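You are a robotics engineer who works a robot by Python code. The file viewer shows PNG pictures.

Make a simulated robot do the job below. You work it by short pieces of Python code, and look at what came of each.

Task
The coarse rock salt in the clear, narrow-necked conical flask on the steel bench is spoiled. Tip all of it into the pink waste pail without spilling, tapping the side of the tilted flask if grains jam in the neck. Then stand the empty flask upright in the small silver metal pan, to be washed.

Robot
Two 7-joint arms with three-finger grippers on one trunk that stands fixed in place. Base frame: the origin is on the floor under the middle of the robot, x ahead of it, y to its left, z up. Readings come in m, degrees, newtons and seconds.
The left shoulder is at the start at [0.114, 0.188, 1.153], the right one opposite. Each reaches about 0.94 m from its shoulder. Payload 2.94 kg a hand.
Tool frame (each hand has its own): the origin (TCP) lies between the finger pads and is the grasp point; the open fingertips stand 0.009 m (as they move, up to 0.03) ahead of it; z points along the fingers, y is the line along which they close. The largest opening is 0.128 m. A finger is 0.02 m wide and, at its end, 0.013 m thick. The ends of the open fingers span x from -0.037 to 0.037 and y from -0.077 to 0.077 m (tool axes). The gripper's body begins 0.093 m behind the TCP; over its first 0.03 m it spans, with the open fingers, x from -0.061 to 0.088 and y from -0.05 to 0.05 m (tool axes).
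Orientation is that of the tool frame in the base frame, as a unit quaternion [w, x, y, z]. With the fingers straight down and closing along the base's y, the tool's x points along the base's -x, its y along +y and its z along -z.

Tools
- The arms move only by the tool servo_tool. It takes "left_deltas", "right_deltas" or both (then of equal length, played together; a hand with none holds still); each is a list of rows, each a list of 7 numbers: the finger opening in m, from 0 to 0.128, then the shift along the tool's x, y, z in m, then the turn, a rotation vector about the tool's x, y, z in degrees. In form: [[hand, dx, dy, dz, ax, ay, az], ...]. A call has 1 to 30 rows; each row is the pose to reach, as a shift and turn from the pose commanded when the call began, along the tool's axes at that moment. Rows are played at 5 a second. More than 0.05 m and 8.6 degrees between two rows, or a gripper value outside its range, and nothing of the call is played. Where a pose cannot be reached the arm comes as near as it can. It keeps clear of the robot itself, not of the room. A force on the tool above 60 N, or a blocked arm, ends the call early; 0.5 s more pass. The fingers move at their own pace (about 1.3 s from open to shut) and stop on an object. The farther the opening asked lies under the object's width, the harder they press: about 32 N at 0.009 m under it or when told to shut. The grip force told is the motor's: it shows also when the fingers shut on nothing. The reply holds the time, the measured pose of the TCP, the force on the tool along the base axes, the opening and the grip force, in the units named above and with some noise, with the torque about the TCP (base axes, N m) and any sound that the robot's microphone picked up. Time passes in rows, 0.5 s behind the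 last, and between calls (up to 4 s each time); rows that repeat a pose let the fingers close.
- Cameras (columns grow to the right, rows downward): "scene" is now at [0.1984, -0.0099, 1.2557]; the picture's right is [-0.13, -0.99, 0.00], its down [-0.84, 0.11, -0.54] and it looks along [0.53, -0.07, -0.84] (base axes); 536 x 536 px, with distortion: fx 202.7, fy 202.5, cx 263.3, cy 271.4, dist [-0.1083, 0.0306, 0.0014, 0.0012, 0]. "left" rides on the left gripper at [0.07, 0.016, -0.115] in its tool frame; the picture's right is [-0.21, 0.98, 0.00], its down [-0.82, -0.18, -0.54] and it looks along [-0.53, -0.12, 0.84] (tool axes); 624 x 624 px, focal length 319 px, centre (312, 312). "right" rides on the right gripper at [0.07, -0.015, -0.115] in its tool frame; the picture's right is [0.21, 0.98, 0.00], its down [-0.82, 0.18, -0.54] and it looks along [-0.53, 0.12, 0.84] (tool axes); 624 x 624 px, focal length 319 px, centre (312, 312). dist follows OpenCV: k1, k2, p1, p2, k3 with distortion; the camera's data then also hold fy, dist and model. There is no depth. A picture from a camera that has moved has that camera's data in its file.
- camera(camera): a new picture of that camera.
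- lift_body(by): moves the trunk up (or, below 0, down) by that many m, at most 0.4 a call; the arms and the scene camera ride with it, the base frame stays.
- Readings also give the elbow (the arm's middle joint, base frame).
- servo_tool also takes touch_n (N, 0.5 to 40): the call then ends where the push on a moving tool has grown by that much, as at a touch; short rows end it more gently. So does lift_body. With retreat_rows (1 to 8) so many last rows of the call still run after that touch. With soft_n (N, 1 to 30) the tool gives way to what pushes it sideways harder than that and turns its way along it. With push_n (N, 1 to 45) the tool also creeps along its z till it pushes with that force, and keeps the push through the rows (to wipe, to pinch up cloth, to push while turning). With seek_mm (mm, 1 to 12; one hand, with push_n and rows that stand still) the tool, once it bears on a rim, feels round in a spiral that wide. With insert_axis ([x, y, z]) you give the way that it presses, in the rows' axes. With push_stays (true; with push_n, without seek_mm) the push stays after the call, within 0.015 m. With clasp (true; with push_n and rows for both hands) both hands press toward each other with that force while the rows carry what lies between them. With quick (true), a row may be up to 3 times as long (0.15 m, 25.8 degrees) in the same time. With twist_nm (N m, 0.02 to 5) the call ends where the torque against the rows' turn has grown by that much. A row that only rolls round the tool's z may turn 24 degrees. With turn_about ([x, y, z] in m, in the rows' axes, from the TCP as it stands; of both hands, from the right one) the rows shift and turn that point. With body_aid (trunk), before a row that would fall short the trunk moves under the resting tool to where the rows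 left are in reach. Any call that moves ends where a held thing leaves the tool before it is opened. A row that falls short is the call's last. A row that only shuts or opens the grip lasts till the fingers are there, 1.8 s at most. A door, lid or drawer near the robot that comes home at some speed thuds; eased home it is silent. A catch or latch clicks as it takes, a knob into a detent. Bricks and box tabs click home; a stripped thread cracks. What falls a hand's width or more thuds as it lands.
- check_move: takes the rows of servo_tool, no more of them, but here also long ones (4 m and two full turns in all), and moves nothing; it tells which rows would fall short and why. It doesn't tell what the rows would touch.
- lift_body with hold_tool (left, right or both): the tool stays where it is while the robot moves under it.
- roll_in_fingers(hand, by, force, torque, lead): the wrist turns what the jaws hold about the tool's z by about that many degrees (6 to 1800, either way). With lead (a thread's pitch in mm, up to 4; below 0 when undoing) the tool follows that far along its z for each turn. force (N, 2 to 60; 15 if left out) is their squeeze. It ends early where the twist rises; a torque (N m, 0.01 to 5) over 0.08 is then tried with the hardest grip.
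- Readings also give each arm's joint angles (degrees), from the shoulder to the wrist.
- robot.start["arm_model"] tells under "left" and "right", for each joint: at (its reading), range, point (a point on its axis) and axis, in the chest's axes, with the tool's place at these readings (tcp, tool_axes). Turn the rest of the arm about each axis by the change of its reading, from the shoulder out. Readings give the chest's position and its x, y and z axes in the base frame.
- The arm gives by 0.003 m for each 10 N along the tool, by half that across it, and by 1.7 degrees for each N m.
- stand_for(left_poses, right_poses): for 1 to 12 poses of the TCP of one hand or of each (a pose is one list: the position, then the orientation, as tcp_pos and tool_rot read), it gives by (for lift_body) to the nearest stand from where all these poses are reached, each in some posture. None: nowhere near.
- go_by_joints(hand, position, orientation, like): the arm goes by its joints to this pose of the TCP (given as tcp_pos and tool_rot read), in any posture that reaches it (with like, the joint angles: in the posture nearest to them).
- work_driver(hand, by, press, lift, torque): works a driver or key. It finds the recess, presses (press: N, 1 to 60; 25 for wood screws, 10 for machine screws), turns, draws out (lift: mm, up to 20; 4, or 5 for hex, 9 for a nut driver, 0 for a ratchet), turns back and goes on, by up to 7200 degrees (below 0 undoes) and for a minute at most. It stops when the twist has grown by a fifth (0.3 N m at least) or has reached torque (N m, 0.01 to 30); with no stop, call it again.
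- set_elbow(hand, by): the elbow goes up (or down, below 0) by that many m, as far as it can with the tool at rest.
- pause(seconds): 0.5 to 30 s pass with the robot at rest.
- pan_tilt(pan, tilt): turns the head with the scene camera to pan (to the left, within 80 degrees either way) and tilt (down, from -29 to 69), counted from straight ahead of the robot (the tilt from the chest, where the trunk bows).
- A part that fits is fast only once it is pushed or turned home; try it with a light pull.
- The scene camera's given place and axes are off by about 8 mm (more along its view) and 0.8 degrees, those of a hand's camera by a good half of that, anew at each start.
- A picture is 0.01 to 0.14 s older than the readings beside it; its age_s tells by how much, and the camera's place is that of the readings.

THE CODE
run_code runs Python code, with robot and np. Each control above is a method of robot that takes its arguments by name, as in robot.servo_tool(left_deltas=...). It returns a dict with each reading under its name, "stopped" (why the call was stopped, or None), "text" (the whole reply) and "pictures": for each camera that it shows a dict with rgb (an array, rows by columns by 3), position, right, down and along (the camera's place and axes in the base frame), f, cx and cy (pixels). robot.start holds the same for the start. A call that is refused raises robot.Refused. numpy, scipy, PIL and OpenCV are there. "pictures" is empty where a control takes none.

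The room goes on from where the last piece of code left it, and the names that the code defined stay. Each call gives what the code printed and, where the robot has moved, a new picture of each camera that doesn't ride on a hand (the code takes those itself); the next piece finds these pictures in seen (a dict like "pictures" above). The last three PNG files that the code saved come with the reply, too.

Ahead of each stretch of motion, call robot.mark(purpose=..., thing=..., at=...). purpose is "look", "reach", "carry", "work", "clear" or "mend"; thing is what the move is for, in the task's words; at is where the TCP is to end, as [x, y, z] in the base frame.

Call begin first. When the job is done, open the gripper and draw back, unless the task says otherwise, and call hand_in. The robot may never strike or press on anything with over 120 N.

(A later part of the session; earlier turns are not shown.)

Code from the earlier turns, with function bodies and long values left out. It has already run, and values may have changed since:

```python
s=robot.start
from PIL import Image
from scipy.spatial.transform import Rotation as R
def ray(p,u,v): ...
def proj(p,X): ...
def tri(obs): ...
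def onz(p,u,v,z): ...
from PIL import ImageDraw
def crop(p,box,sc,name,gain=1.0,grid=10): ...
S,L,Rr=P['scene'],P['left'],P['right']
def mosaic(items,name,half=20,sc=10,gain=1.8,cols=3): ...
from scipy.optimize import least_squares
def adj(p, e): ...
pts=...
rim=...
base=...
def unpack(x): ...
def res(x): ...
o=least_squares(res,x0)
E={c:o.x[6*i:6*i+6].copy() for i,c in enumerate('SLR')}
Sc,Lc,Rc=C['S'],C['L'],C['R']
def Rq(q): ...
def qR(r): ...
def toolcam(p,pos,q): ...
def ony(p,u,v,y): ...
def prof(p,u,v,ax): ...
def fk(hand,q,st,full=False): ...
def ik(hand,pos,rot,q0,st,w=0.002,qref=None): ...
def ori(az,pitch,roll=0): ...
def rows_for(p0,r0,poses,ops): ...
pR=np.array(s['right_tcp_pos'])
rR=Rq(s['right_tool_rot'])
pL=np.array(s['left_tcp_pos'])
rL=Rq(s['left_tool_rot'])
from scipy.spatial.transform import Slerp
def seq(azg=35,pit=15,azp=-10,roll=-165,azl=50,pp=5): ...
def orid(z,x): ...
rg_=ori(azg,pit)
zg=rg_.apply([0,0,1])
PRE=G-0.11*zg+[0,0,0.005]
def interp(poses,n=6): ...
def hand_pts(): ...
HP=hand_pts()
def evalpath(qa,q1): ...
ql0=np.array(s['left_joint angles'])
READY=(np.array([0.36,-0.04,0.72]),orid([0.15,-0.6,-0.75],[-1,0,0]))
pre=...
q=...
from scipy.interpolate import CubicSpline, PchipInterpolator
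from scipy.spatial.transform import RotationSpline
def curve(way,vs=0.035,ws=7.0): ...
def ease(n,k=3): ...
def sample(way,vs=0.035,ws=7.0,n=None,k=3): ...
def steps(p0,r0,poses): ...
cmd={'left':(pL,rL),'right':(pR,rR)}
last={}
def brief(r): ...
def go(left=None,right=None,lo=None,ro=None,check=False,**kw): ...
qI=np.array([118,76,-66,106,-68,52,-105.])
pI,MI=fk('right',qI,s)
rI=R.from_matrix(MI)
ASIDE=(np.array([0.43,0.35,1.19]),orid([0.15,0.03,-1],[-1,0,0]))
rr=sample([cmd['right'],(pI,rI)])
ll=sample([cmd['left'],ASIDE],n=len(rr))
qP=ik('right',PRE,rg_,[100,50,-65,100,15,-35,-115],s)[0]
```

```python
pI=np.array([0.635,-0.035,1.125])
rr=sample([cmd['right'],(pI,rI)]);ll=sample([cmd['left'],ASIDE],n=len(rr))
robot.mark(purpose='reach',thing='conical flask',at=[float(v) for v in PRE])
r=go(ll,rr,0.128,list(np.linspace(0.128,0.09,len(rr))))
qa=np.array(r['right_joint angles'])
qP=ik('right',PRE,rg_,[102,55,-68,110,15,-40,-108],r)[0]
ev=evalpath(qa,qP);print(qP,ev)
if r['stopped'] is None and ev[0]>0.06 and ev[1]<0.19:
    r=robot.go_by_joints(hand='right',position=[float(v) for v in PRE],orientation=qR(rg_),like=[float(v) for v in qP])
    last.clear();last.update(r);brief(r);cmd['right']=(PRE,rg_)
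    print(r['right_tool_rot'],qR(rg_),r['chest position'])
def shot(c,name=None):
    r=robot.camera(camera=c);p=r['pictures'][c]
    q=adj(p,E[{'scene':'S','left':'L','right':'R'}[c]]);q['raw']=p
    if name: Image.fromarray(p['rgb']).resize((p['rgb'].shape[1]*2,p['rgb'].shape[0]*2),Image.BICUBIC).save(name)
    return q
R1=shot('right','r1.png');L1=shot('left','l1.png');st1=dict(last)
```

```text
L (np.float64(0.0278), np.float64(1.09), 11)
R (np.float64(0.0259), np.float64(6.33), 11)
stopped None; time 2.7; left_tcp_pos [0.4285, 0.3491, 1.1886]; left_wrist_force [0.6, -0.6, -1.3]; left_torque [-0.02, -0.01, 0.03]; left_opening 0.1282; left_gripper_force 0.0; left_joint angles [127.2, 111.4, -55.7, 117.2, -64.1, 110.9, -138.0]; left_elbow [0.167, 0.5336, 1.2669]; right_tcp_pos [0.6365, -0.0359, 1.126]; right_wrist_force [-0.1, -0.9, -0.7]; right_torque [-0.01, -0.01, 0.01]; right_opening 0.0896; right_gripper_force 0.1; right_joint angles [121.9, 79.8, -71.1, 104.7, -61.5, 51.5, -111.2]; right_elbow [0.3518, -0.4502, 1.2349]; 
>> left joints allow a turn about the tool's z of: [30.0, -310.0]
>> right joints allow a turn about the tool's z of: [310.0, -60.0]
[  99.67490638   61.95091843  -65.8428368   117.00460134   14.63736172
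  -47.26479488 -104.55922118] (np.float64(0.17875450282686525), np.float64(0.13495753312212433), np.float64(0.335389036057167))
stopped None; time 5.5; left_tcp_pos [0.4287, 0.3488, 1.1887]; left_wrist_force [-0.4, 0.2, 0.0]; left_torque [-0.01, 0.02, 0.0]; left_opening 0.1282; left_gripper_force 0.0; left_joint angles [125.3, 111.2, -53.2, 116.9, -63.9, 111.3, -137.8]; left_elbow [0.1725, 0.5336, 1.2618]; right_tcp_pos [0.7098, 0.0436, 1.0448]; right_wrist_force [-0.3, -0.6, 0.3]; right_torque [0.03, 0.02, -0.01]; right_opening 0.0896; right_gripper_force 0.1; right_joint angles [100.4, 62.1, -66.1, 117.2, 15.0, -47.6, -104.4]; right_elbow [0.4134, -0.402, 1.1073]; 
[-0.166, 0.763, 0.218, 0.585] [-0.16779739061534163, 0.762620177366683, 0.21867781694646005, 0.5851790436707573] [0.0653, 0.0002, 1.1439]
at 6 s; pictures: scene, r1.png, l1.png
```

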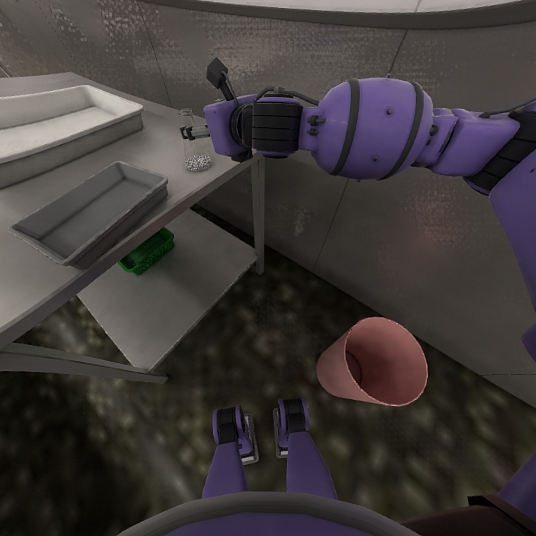

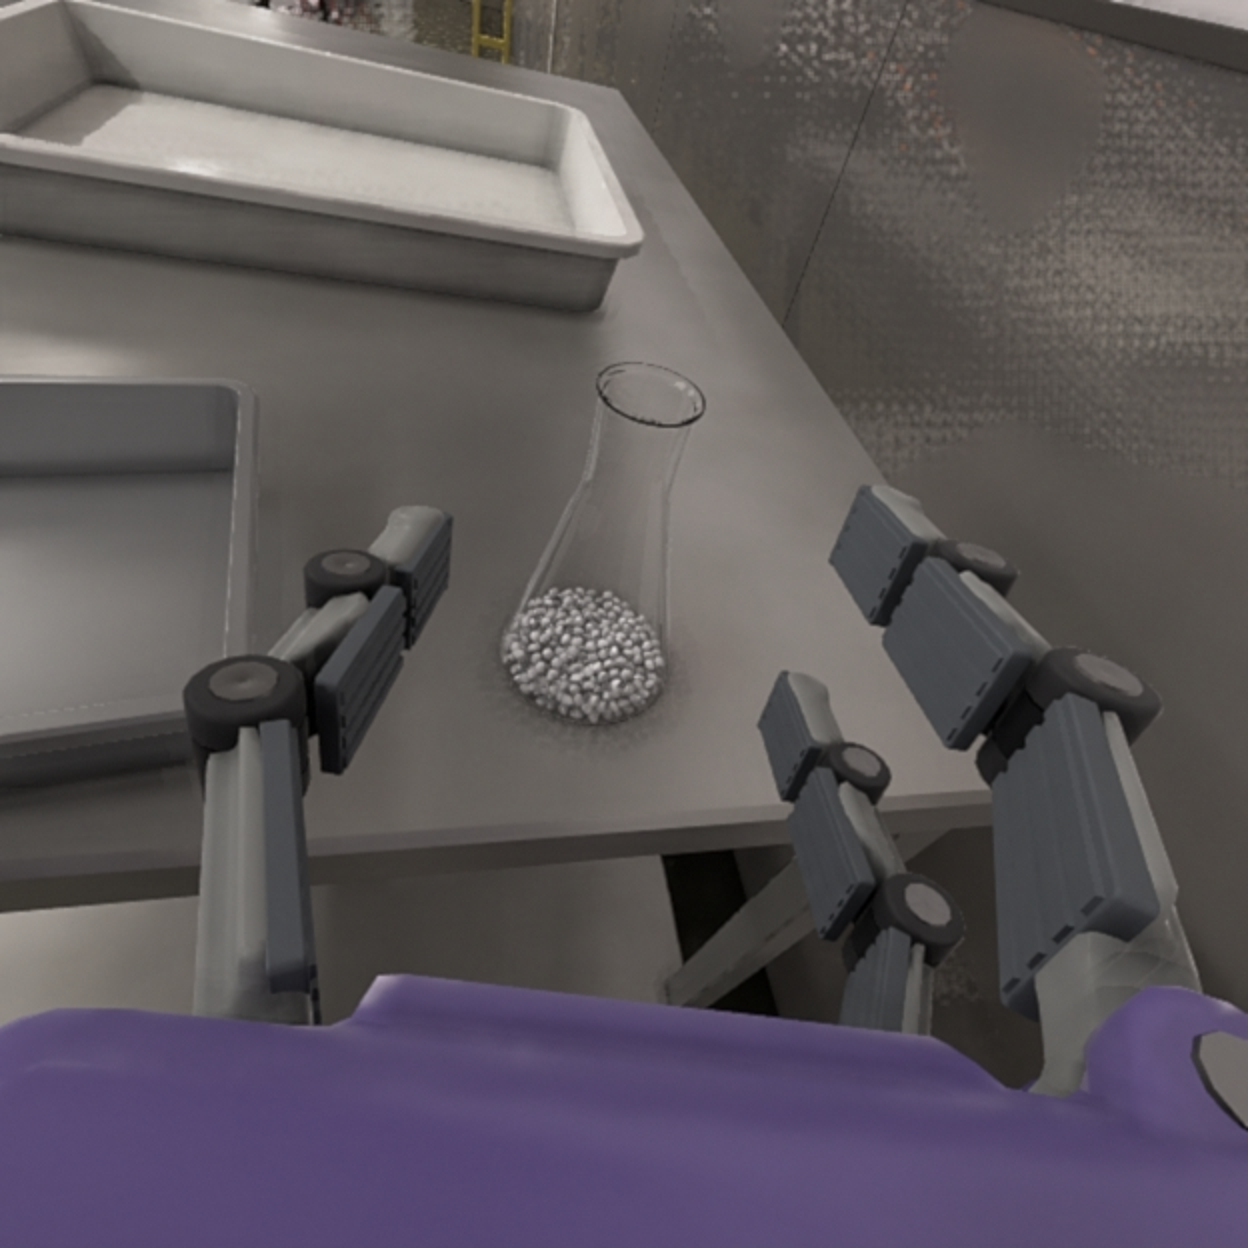

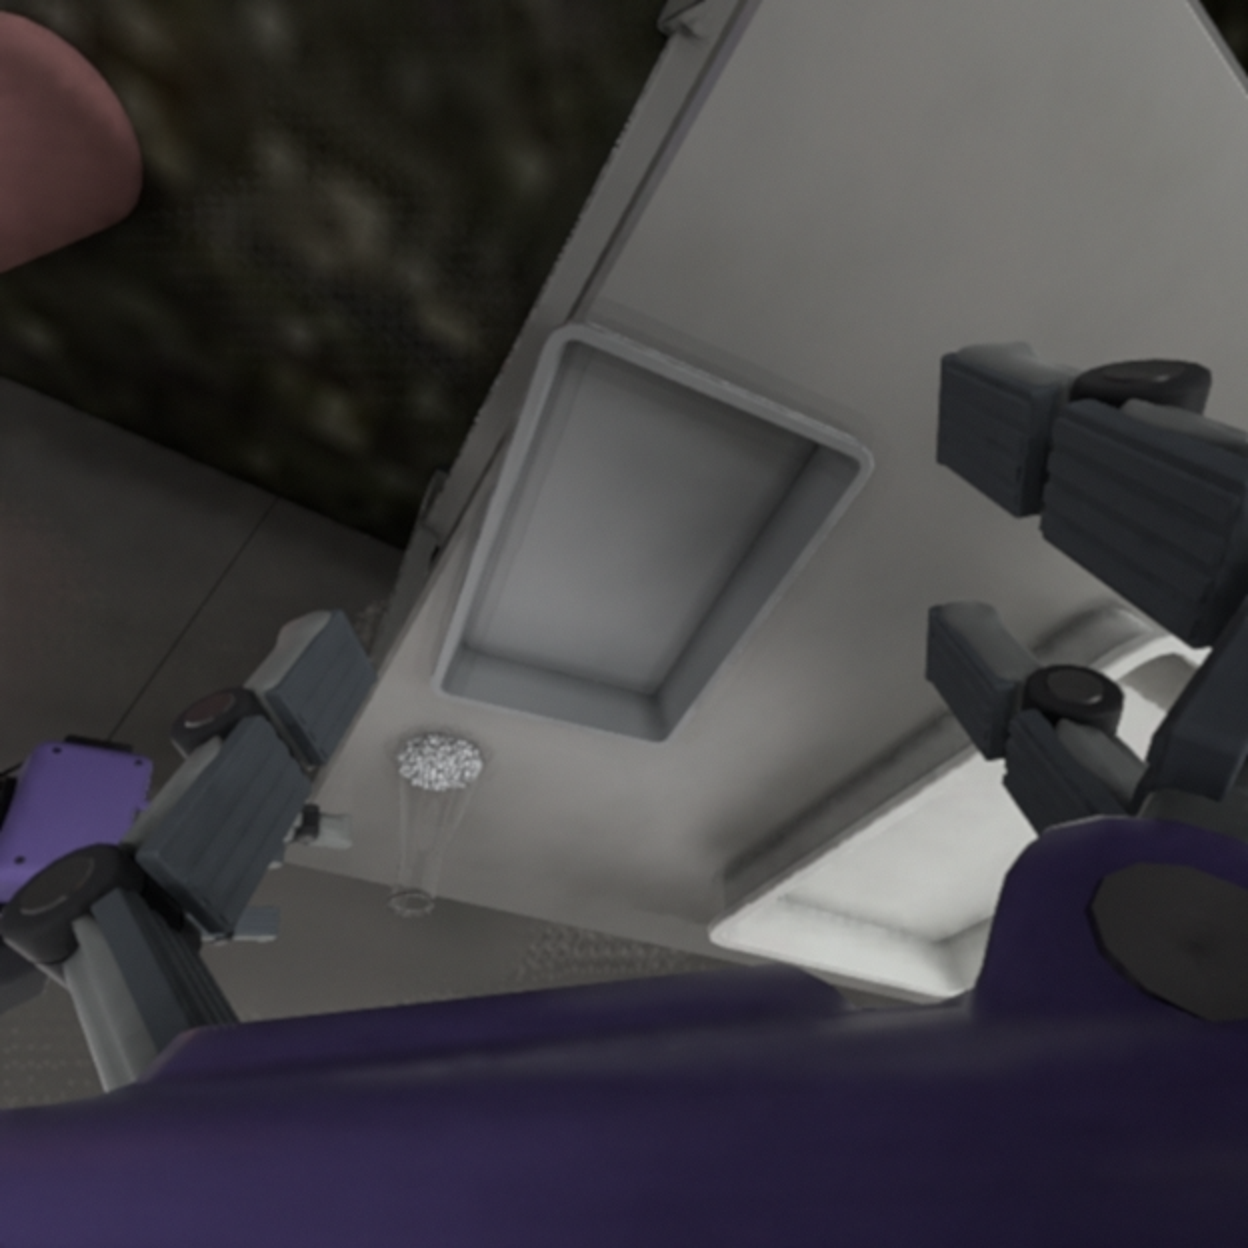

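```python
S1=adj(seen['scene'],E['S'])
print('mouth',tri([(R1,325.2,197.2),(L1,205.5,451),(Lc,343,460)]),tri([(R1,325.2,197.2),(L1,205.5,451)]))
print('salt',tri([(R1,291.5,327),(L1,219.8,380.5),(Lc,337.3,384)]),tri([(R1,291.5,327),(L1,219.8,380.5)]))
print(proj(R1,[[0.8087,0.1055,1.0438],[0.8087,0.1055,0.903]]))
for t in ([0.07,-0.015,-0.115],[0,0,0],[0.12,0,-0.115],[0.088,0,-0.093],[-0.061,0,-0.093]):
    print(t,proj(S1,PRE+rg_.apply(t)))
crop(S1,(165,45,335,185),7,'a.png',1.4)
crop(R1,(230,165,380,375),6,'b.png',1.4)
crop(L1,(120,350,260,480),8,'c.png',1.6)
```

```text
mouth (array([0.8119, 0.1023, 1.0388]), [0.0044, 0.0023, 0.003]) (array([0.8107, 0.1012, 1.0381]), [0.0031, 0.0031])
salt (array([0.8093, 0.1029, 0.8979]), [0.0072, 0.0037, 0.0042]) (array([0.8085, 0.1011, 0.8969]), [0.0053, 0.0053])
[[322.51710906 183.2663935 ]
 [290.7113084  315.64422776]]
[0.07, -0.015, -0.115] [[216.65226712  81.3141719 ]]
[0, 0, 0] [[208.0181359  125.07381313]]
[0.12, 0, -0.115] [[214.5152409   34.53956424]]
[0.088, 0, -0.093] [[214.88308373  67.24939939]]
[-0.061, 0, -0.093] [[236.44135802 157.86745473]]
at 6 s; pictures: a.png, b.png, c.png
```

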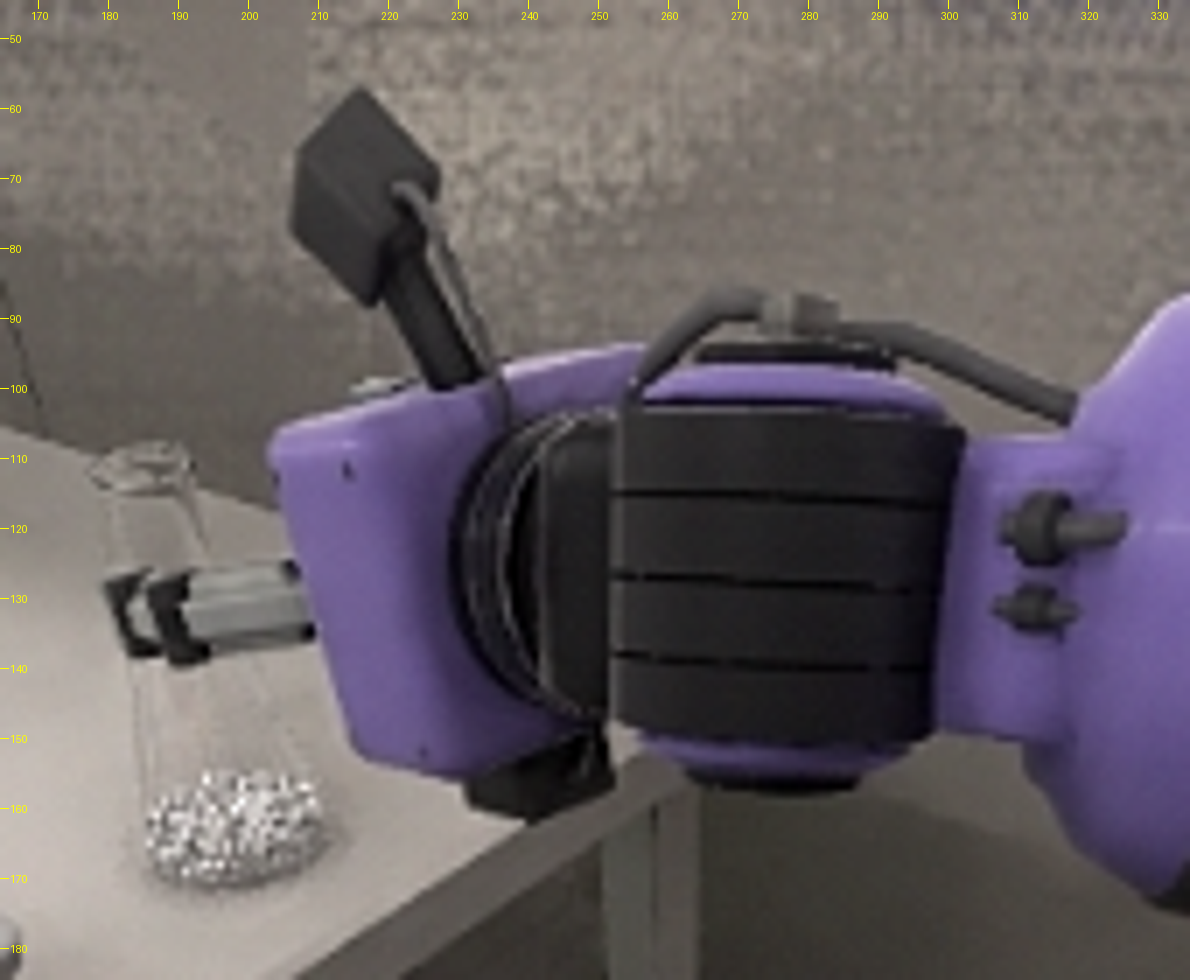

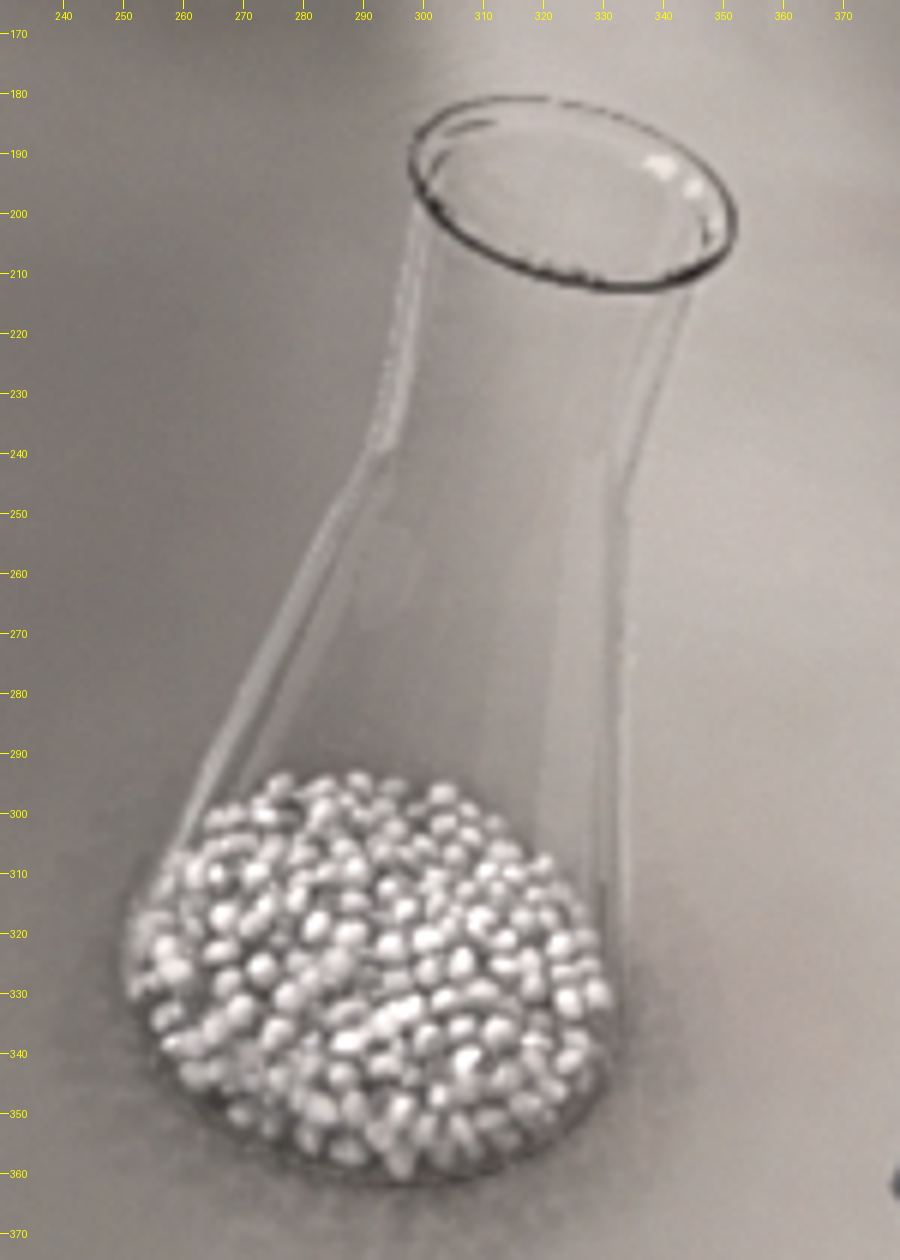

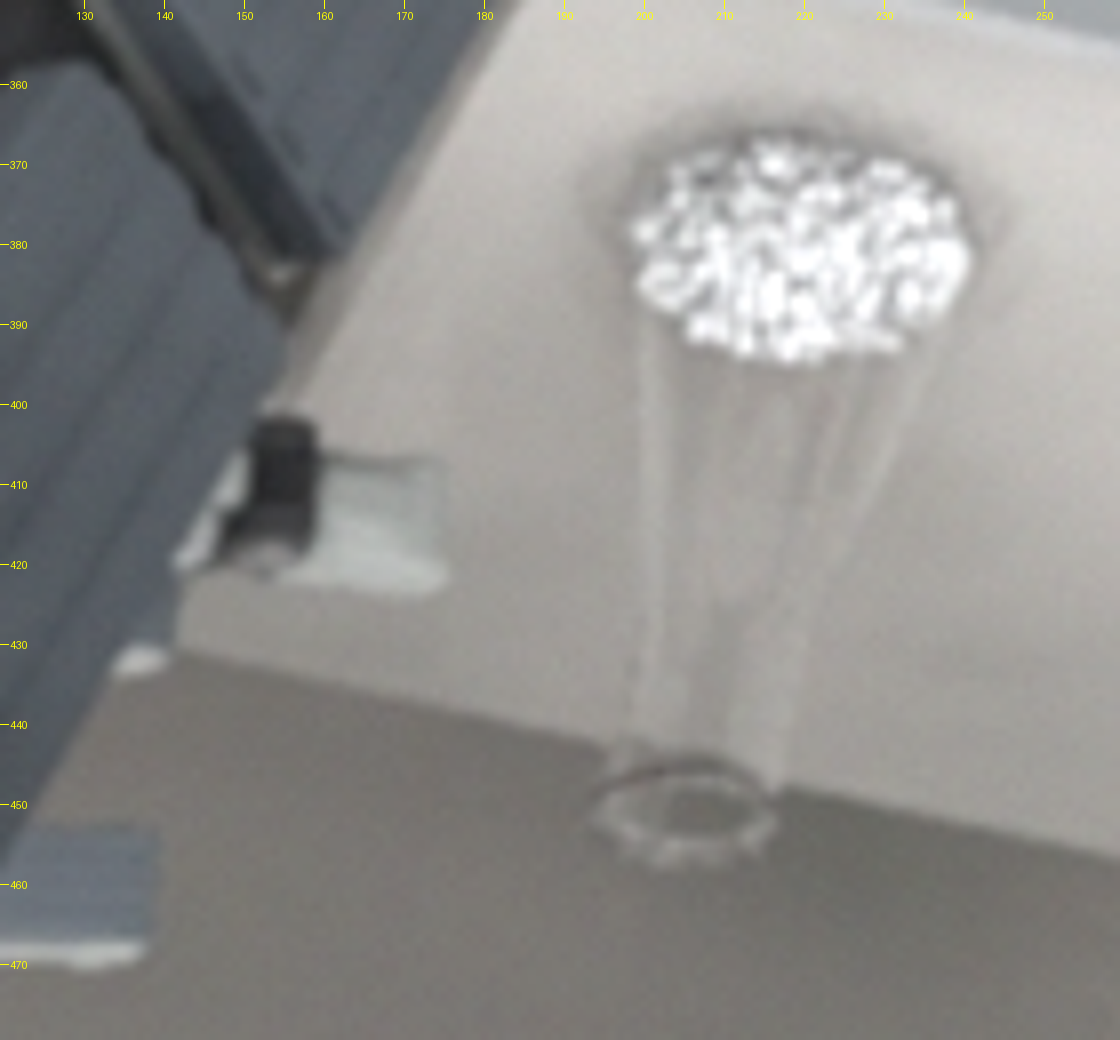

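```python
mosaic([(R1,218,275),(R1,428,262),(R1,390,350),(R1,112,205),(L1,228,340),(L1,330,362),(L1,288,175),(L1,422,230),(L1,138,250)],'a.png',half=25,sc=8,gain=1.8)
mosaic([(Rr,160,285),(Rr,480,290),(Rr,430,380),(L,170,325),(L,485,205),(L,478,322),(L1,360,465),(R1,310,122),(S,135,110)],'b.png',half=34,sc=6,gain=1.5)
```

```text
at 6 s; pictures: a.png, b.png
```

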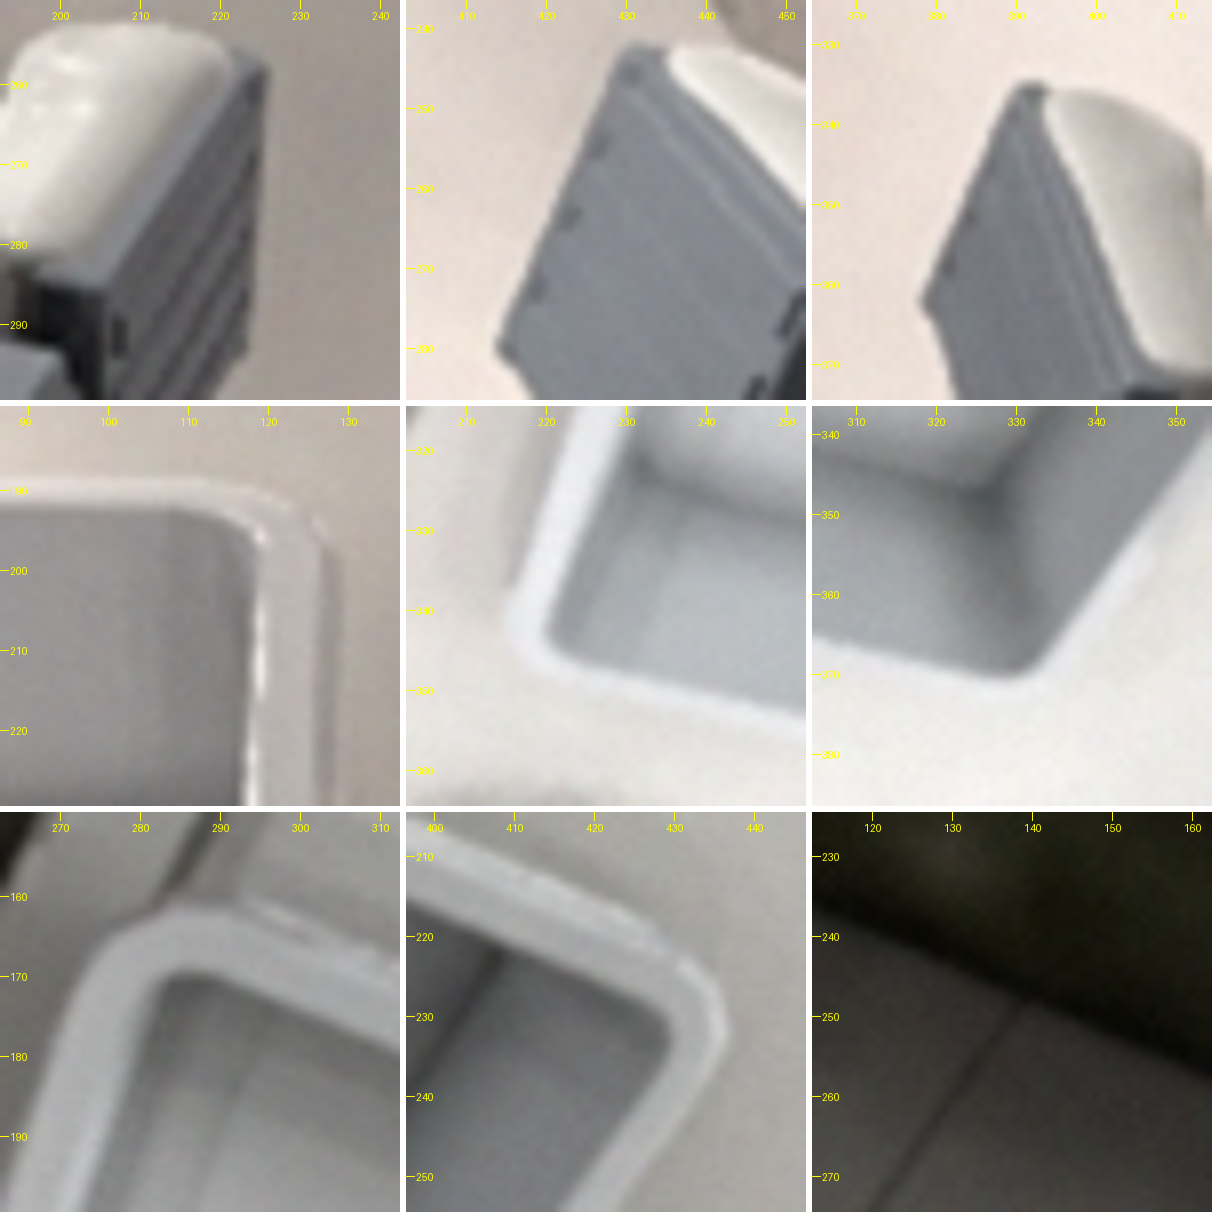

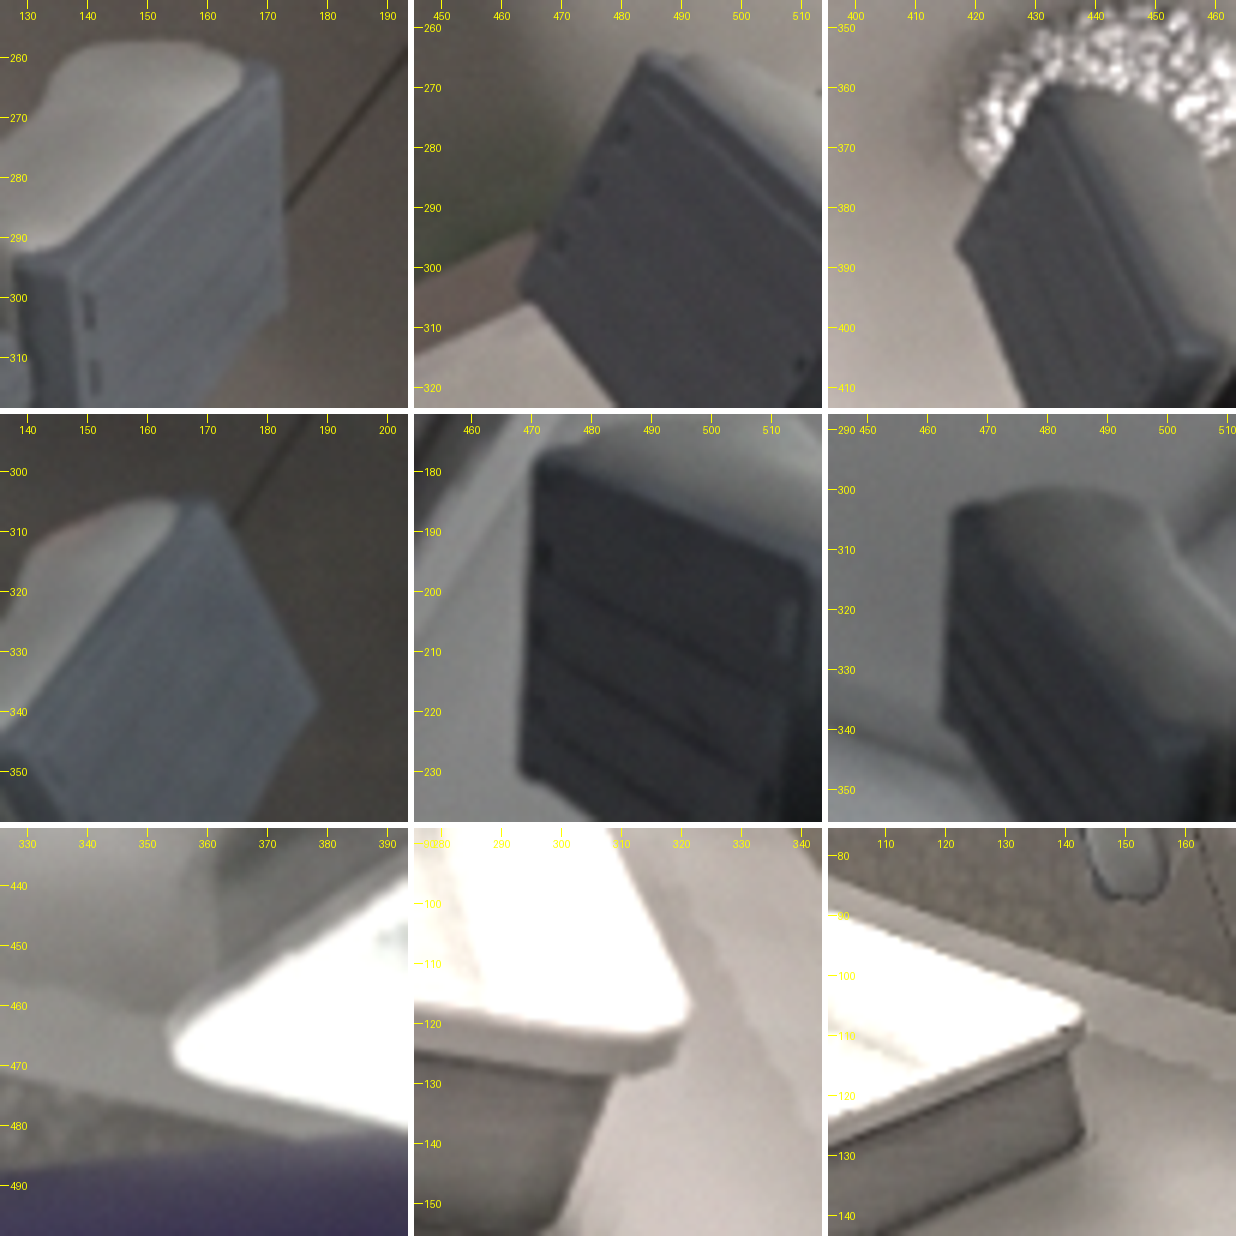

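```python
cams={'S':S,'L':L,'R':Rr,'L1':L1['raw'],'R1':R1['raw']}
pts['salt']+=[('R1',291,327),('L1',219.8,380.5)]
pts['mouth']+=[('R1',325,197),('L1',205.5,451)]
pts['seam']+=[('L1',139,248)]
pts['panA']+=[('L1',221,345)]
pts['panB']+=[('L1',284,170)]
pts['panC']=[('S',11.5,227),('L1',429.3,231)]
pts['panD']=[('S',117,162.5),('L1',331,370),('R1',116.5,194)]
pts['panF']+=[('L1',408,222)]
pts['panG']=[('S',123.5,177.5),('L1',326.5,347.5)]
pts['white']=[('S',142.5,107),('L1',354.5,468),('R1',320,120)]
names=list(pts)
X0=[tri([(cams[c],u,v) for c,u,v in pts[n]])[0] for n in names]
# fingertip edges in tool frame: (cam, opening, [(u,v,x,side)])
tips=[(toolcam(R1['raw'],st1['right_tcp_pos'],qR(rg_)),2,0.0896,0,[(226,258,0,1,-1),(223.5,293.5,0,-1,-1),(429,243,.027,1,1),(413.5,280,.027,-1,1),(389.5,336,-.027,1,1),(378,362,-.027,-1,1)]),
      (toolcam(Rr,s['right_tcp_pos'],s['right_tool_rot']),2,0.1282,1,[(172,263,0,1,-1),(173.5,301,0,-1,-1),(483,265,.027,1,1),(463,304,.027,-1,1),(430.5,360.5,-.027,1,1),(416.5,386.5,-.027,-1,1)]),
      (toolcam(L,s['left_tcp_pos'],s['left_tool_rot']),1,0.1282,1,[(171,306,0,1,-1),(188.5,338.5,0,-1,-1),(470.3,178,.027,1,1),(467.8,230,.027,-1,1),(464,303.5,-.027,1,1),(462.3,338.5,-.027,-1,1)])]
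ci={'S':0,'L':1,'R':2,'L1':1,'R1':2}
def unpack(x):
    C={c:adj(cams[c],x[6*ci[c]:6*ci[c]+6]) for c in cams}
    return C,x[18:18+3*len(names)].reshape(-1,3),x[18+3*len(names):]
def res(x):
    C,X,pl=unpack(x);r=[];I=names.index
    for i,(a,t) in enumerate([(0.7,0.007),(0.4,0.004),(0.4,0.004)]):
        r+=list(x[6*i:6*i+3]/a)+list(x[6*i+3:6*i+6]/t)
    for n,Xn in zip(names,X):
        for c,u,v in pts[n]: r+=list((proj(C[c],Xn)[0]-[u,v])/(1.0 if n!='salt' else 1.5))
        if n in('foot1','foot2'): r.append(Xn[2]/0.008)
    r+=list((X[I('salt')][:2]-X[I('mouth')][:2])/0.002)
    r.append((X[I('salt')][2]-X[I('corner')][2]-0.007)/0.004)
    for k in 'BCD': r.append((X[I('panA')][2]-X[I('pan'+k)][2])/0.002)
    for k in 'FG': r.append((X[I('pan'+k)][2]-X[I('corner')][2]-0.003)/0.004)
    for c in 'SLR':
        for u,v in rim[c]: r.append((np.linalg.norm(onz(C[c],u,v,pl[2])[:2]-pl[:2])-pl[3])/0.005)
        for u,v in base[c]: r.append((np.linalg.norm(onz(C[c],u,v,0.0)[:2]-pl[:2])-pl[4])/0.008)
    for tc,i,op,zi,ob in tips:
        t=adj(tc,x[6*i:6*i+6])
        for u,v,x_,sg,sd_ in ob: r+=list((proj(t,[x_*pl[9]+sg*pl[5],sd_*(op/2+pl[8]),pl[6+zi]])[0]-[u,v])/1.2)
    r+=[(pl[7]-0.009)/0.002,pl[8]/0.001,(pl[9]-1)/0.02]
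    return np.array(r)
x0=np.r_[o.x[:18],np.ravel(X0),[0.23,-0.46,0.48,0.15,0.14,0.01,0.02,0.009,0,1]]
o2=least_squares(res,x0,x_scale='jac')
C,X,pl=unpack(o2.x)
print(o2.cost,o2.x[:18].reshape(3,6).round(4))
sd=np.sqrt(np.diag(np.linalg.inv(o2.jac.T@o2.jac)))
for i,(n,Xn) in enumerate(zip(names,X)):print(n,Xn.round(4),sd[18+3*i:21+3*i].round(4))
print('pail',pl.round(4),sd[-10:].round(4))
print(o2.fun.round(1))
```

```text
26.347854139475192 [[-1.0604e+00  4.3730e-01 -1.0160e-01  2.9000e-03  1.2000e-02  1.4000e-02]
 [-3.5740e-01 -1.2060e-01 -2.5550e-01 -1.9000e-03 -4.0000e-04  2.4000e-03]
 [-2.3010e-01 -6.8360e-01 -1.0300e-02  1.2000e-03 -5.8000e-03 -5.1000e-03]]
corner [ 0.9244 -0.1454  0.8992] [0.0033 0.0018 0.0024]
salt [0.8017 0.1007 0.9046] [0.002  0.0012 0.0023]
mouth [0.8023 0.1005 1.0443] [0.0018 0.0009 0.0014]
seam [ 0.8946 -0.4703 -0.0077] [0.0068 0.0069 0.0157]
foot1 [ 0.9095 -0.0981  0.0034] [0.0047 0.0039 0.0075]
foot2 [0.3181 0.4962 0.0041] [0.003  0.0045 0.0075]
shelf1 [ 0.91   -0.0884  0.2401] [0.0077 0.0033 0.0151]
panA [0.6676 0.1683 0.9506] [0.0018 0.0012 0.0017]
panB [0.444  0.3297 0.9505] [0.0011 0.001  0.0018]
panF [0.5554 0.4664 0.9054] [0.0016 0.0018 0.0023]
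panC [0.5497 0.4788 0.951 ] [0.0019 0.0016 0.0021]
panD [0.776  0.319  0.9493] [0.0018 0.0016 0.0016]
panG [0.7666 0.3184 0.9058] [0.004  0.0019 0.0031]
white [1.1312 0.3124 0.9694] [0.0058 0.0026 0.0025]
pail [ 2.3150e-01 -4.6420e-01  4.9070e-01  1.5150e-01  1.3890e-01  9.7000e-03
  2.2000e-02  8.1000e-03  2.0000e-04  1.0011e+00] [0.0026 0.0051 0.008  0.0017 0.0046 0.0002 0.0013 0.0011 0.0006 0.0106]
[-1.5  0.6 -0.1  0.4  1.7  2.  -0.9 -0.3 -0.6 -0.5 -0.1  0.6 -0.6 -1.7
 -0.   0.3 -1.5 -1.3 -0.  -0.2 -0.7  0.2  0.6  0.2  0.2  0.7 -0.2 -0.1
  0.4 -0.3  0.6 -0.8 -0.3 -0.2  0.3  0.3  0.1  0.3 -0.3  0.3 -0.1  0.7
 -0.4  0.1 -0.   0.6 -0.1 -0.1 -0.1 -0.4  0.2  0.9  0.4 -0.2 -0.4  0.5
  0.4  0.7  0.4  0.5 -0.5 -0.5  0.6  0.5  0.4 -0.2  0.4  0.3  0.1 -0.4
  0.7  0.1  0.1 -0.2  0.3  0.1 -0.9  0.2 -0.8 -0.3  0.5  0.5  0.4 -0.7
  0.1  0.6  0.1 -1.2  0.2  0.1  0.1  0.  -0.6  0.  -0.5  0.   0.  -0.2
  0.6  0.7  0.3  0.1 -0.1 -0.6  0.   0.2 -0.1  0.4 -0.3  0.1 -0.4  0.
 -0.2  0.6  0.8  0.9 -0.1 -0.1 -0.1 -0.3 -0.4  0.3  0.2 -0.1  0.2  0.3
 -0.1 -0.2  0.3 -0.3 -0.2 -0.5 -0.4  0.3  0.5  0.   0.  -0.2 -0.2  0.2
  0.   0.  -0.2 -0.3 -0.4  0.  -0.4 -0.1  0.2  0.5  0.4  0.2  0.  -0.4
  0.1  0.3  0.3  0.5  0.3  0.4 -0.   0.1  0.2 -0.2 -0.6 -1.   0.  -1.
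 -0.4 -0.4  0.2 -0.9  0.4 -1.1  0.1 -0.9  0.1  1.1 -0.3  0.6 -0.1  1.3
  0.3  0.2 -0.3  1.1 -0.2  0.6  0.  -0.  -0.3  0.4  0.3 -0.2 -0.  -0.2
 -0.2  0.1  0.6  0.2 -0.6 -0.4  0.2  0.1]
at 6 s; pictures: none, as the robot has not moved
```

```python
E={c:o2.x[6*i:6*i+6].copy() for i,c in enumerate('SLR')}
zb=0.899;axF=np.array([0.8022,0.1005])
for u,v in [(249.5,323),(264,291),(279,262),(292,238),(295,220),(298.5,198),(297.7,191),(334,335),(334,290),(333.5,248),(339,230),(345,212),(352.5,201)]: print((u,v),prof(C['R1'],u,v,axF))
yg=rg_.apply([0,1,0])
G=np.r_[axF,zb+0.111]-0.013*zg+0.003*yg
print(G)
rr=sample([cmd['right'],(G,rg_)],vs=0.022)
ops=list(np.linspace(0.086,0.068,len(rr)))
rr+=[(G,rg_)]*4;ops+=[0.056,0.046,0.038,0.028]
if go(right=rr,ro=ops,check=True):
    robot.mark(purpose='reach',thing='conical flask',at=[float(v) for v in G])
    r=go(right=rr,ro=ops)
R2=shot('right','r2.png');L2=shot('left');st2=dict(last)
crop(L2,(140,340,300,490),7,'l2.png',1.5)
```

```text
(249.5, 323) (-0.0419, 0.0043)
(264, 291) (-0.0319, 0.0488)
(279, 262) (-0.023, 0.083)
(292, 238) (-0.0163, 0.1078)
(295, 220) (-0.0166, 0.1234)
(298.5, 198) (-0.017, 0.1407)
(297.7, 191) (-0.0184, 0.1455)
(334, 335) (0.0416, 0.0174)
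(334, 290) (0.027, 0.0691)
(333.5, 248) (0.0159, 0.1085)
(339, 230) (0.0158, 0.1247)
(345, 212) (0.0161, 0.1395)
(352.5, 201) (0.0186, 0.1488)
[0.79314079 0.09130164 1.01336465]
R (np.float64(0.0202), np.float64(0.0), 12)
every row is in reach
R (np.float64(0.0202), np.float64(0.0), 12)
stopped None; time 9.5; left_tcp_pos [0.4282, 0.3486, 1.1888]; left_wrist_force [0.2, 0.0, 0.7]; left_torque [-0.01, 0.03, -0.02]; left_opening 0.1282; left_gripper_force 0.0; left_joint angles [125.3, 111.2, -53.2, 116.9, -63.9, 111.3, -137.8]; left_elbow [0.1725, 0.5336, 1.2618]; right_tcp_pos [0.7927, 0.091, 1.0167]; right_wrist_force [0.1, -0.4, 5.0]; right_torque [-0.28, -0.24, -0.03]; right_opening 0.041; right_gripper_force 31.9; right_joint angles [102.7, 50.1, -68.7, 96.2, 13.4, -38.6, -107.5]; right_elbow [0.444, -0.3339, 1.087]; 
>> right joints allow a turn about the tool's z of: [360.0, -160.0]
at 10 s; pictures: scene, r2.png, l2.png
```

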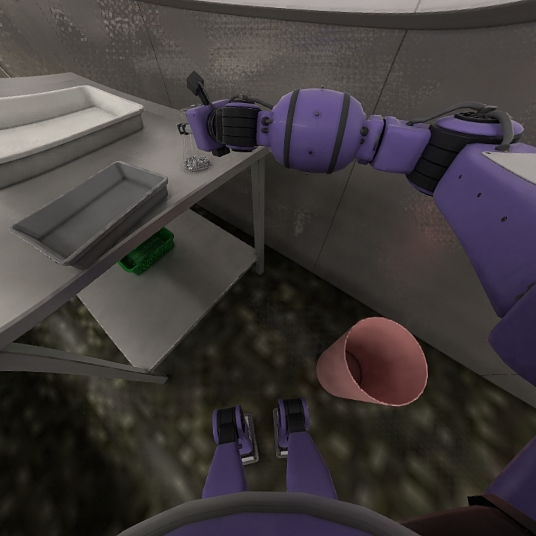

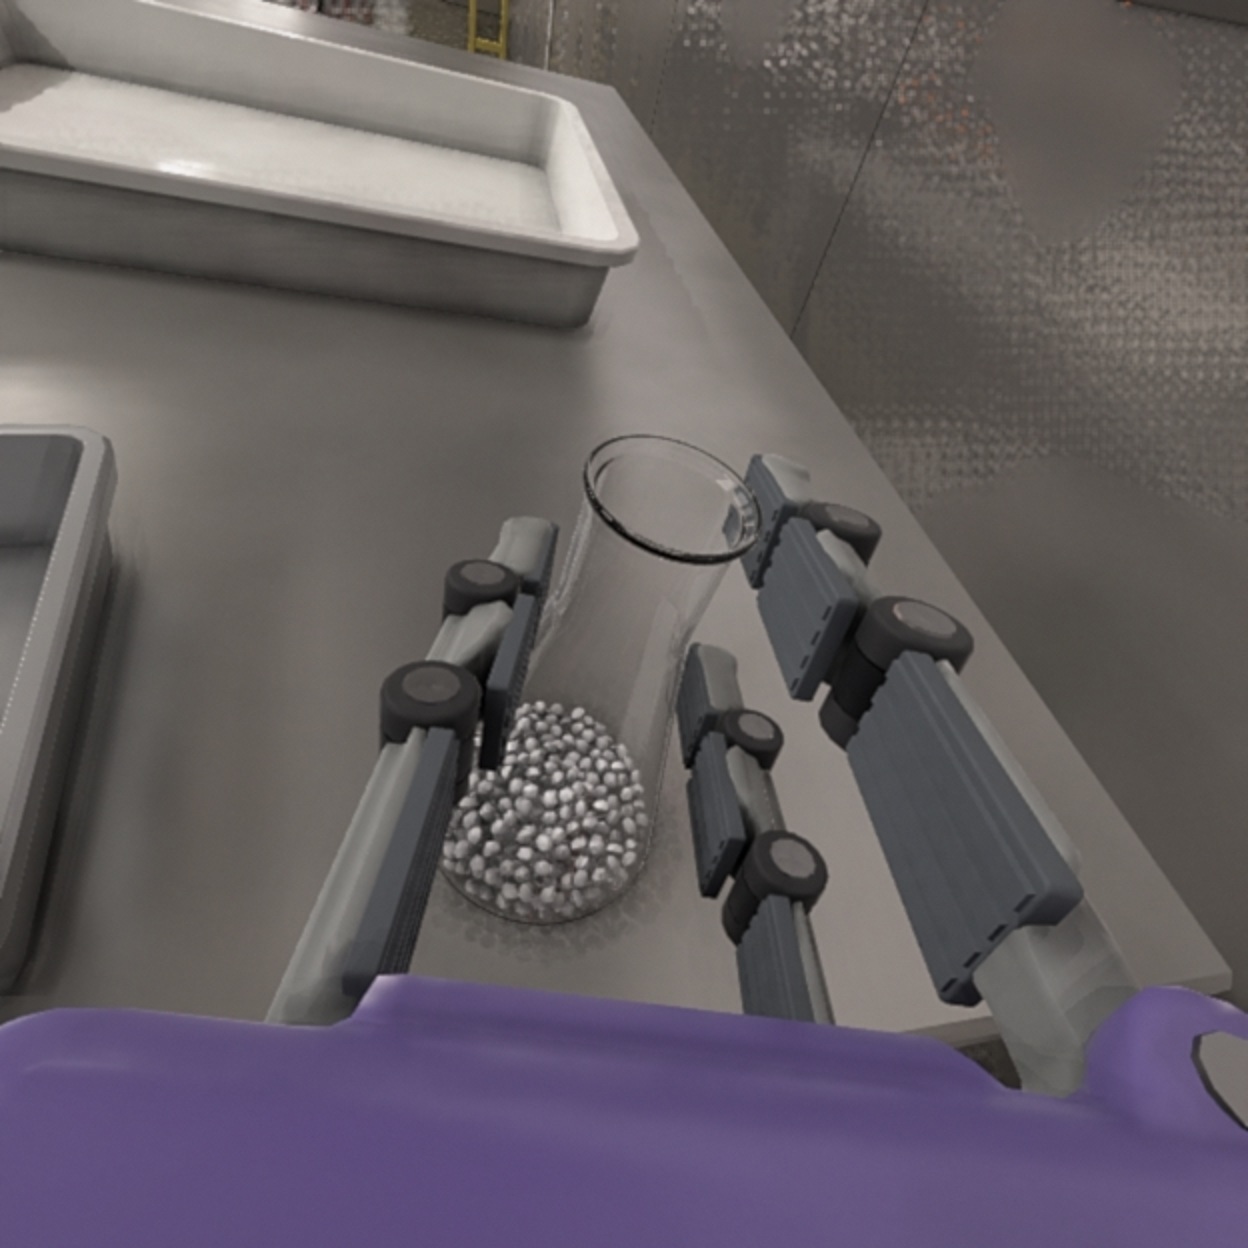

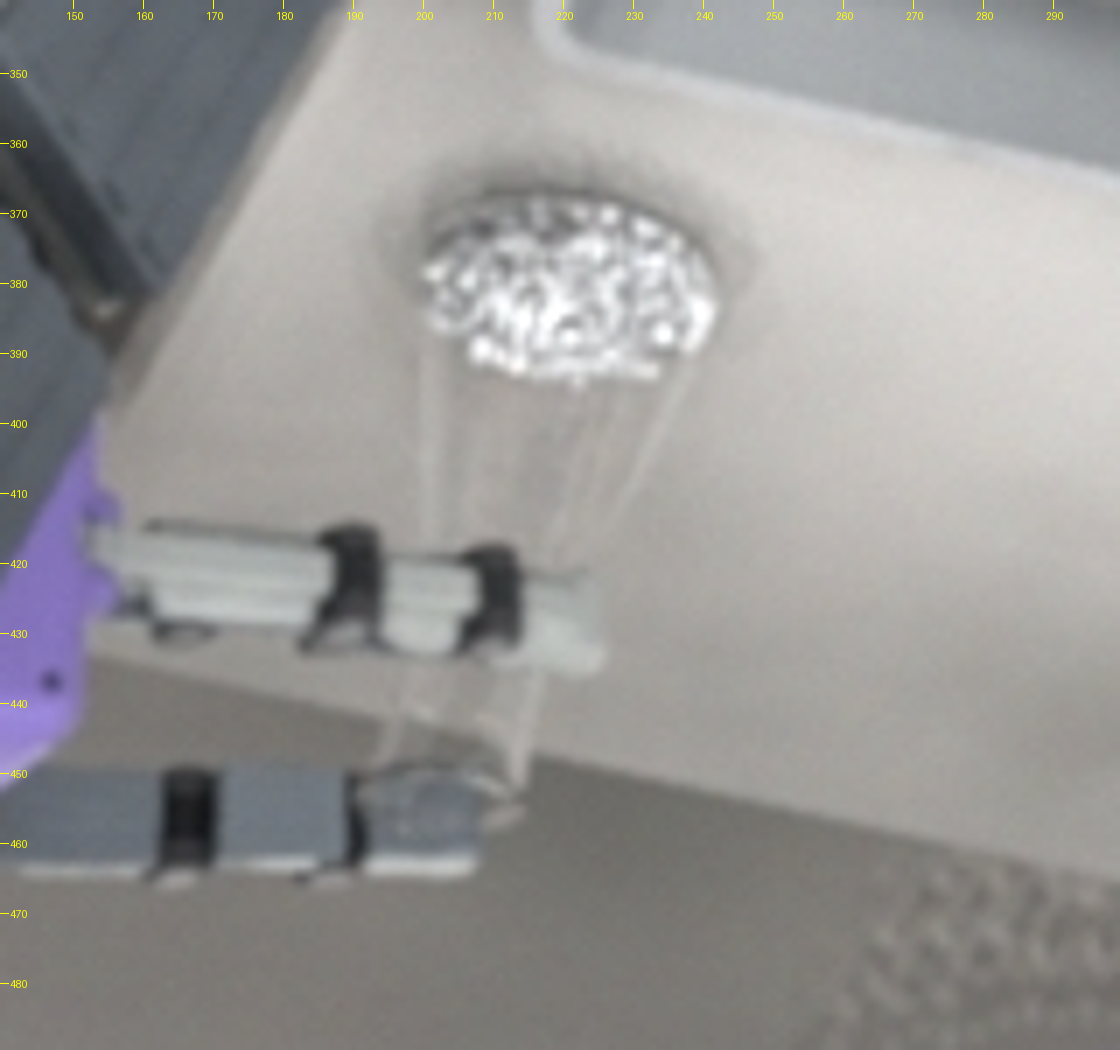

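```python
def fitflask(p,st,lip,sil,x0=None):
    # lip: pixels on outer lip edge; sil: pixels on cone/neck outline; all in tool frame
    t=toolcam(p,st['right_tcp_pos'],st['right_tool_rot'])
    def rad(h): return np.interp(h,[0,0.012,0.108,0.146],[0.042,0.0425,0.016,0.016])
    def f(x):
        m=x[:3];a=np.array([1,x[3],x[4]]);a=a/np.linalg.norm(a);r=[]
        for u,v in lip:
            o_,d=ray(t,u,v);X=o_+d*((m-o_)@a)/(d@a);r.append((np.linalg.norm(X-m)-0.0188)/0.0004)
        b=m-0.1445*a
        e1=np.cross(a,[0,1,0]);e1/=np.linalg.norm(e1);e2=np.cross(a,e1)
        for u,v in sil:
            o_,d=ray(t,u,v);hs=np.linspace(0.004,0.135,132)
            Xs=o_[None]+d[None]*(((b-o_)@a+hs)/(d@a))[:,None]
            r.append(np.min(np.linalg.norm(Xs-(b+hs[:,None]*a),axis=1)-rad(hs))/0.0007)
        r.append((m[1]+0.0188-st['right_opening']/2)/0.002)
        return np.array(r)
    oo=least_squares(f,[0.033,0.002,0.004,0.09,-0.26] if x0 is None else x0,x_scale=[.001,.001,.001,.01,.01])
    a=np.array([1,oo.x[3],oo.x[4]]);a/=np.linalg.norm(a)
    print('mouth',oo.x[:3].round(4),'axis',a.round(3),'res',oo.fun.round(1))
    return oo.x[:3],a,t
h=lambda l:[(u/2-.25,v/2-.25) for u,v in l]
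lip2=h([(583,475),(595,447),(640,434),(700,449),(745,485),(761,520),(745,553),(700,563),(650,552),(605,520)])
sil2=h([(568,560),(553,605),(530,665),(718,585),(690,635),(672,720),(660,800),(650,850),(625,892),(590,914),(545,924),(500,915),(460,893),(441,866)])
mT,aT,t2=fitflask(R2,st2,lip2,sil2)
rm=Rq(st2['right_tool_rot']);pm=np.array(st2['right_tcp_pos'])
print('world axis',rm.apply(aT).round(3),'mouth',(pm+rm.apply(mT)).round(4),'base',(pm+rm.apply(mT-0.1445*aT)).round(4))
def overlay(p,t,mT,aT,name,box=(200,190,420,480),sc=4):
    im=crop(p,box,sc,None,1.2,20);d=ImageDraw.Draw(im)
    e1=np.cross(aT,[0,1,0]);e1/=np.linalg.norm(e1);e2=np.cross(aT,e1)
    for hh,rr_ in[(0,0.0188),(0.0365,0.016),(0.1325,0.0425)]:
        for an in np.linspace(0,6.28,40):
            u,v=proj(t,mT-hh*aT+rr_*(np.cos(an)*e1+np.sin(an)*e2))[0]
            x,y=(u-box[0]+.5)*sc,(v-box[1]+.5)*sc;d.ellipse([x-1.5,y-1.5,x+1.5,y+1.5],fill='red')
    im.save(name)
overlay(R2,t2,mT,aT,'a.png')
```

```text
mouth [0.0327 0.0039 0.0029] axis [ 0.96   0.078 -0.268] res [ -0.4   0.6   1.6   1.6  -0.8  -1.   -0.4   0.2   1.1  -0.2   0.6  -1.8
 -10.6   0.3   0.4  -1.7  -3.1  -2.6   0.2  -0.2   0.1  -0.3   0.5  -0.8
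   1.1]
world axis [ 0.022 -0.068  0.997] mouth [0.804  0.0938 1.0476] base [0.8009 0.1035 0.9035]
at 10 s; pictures: a.png
```

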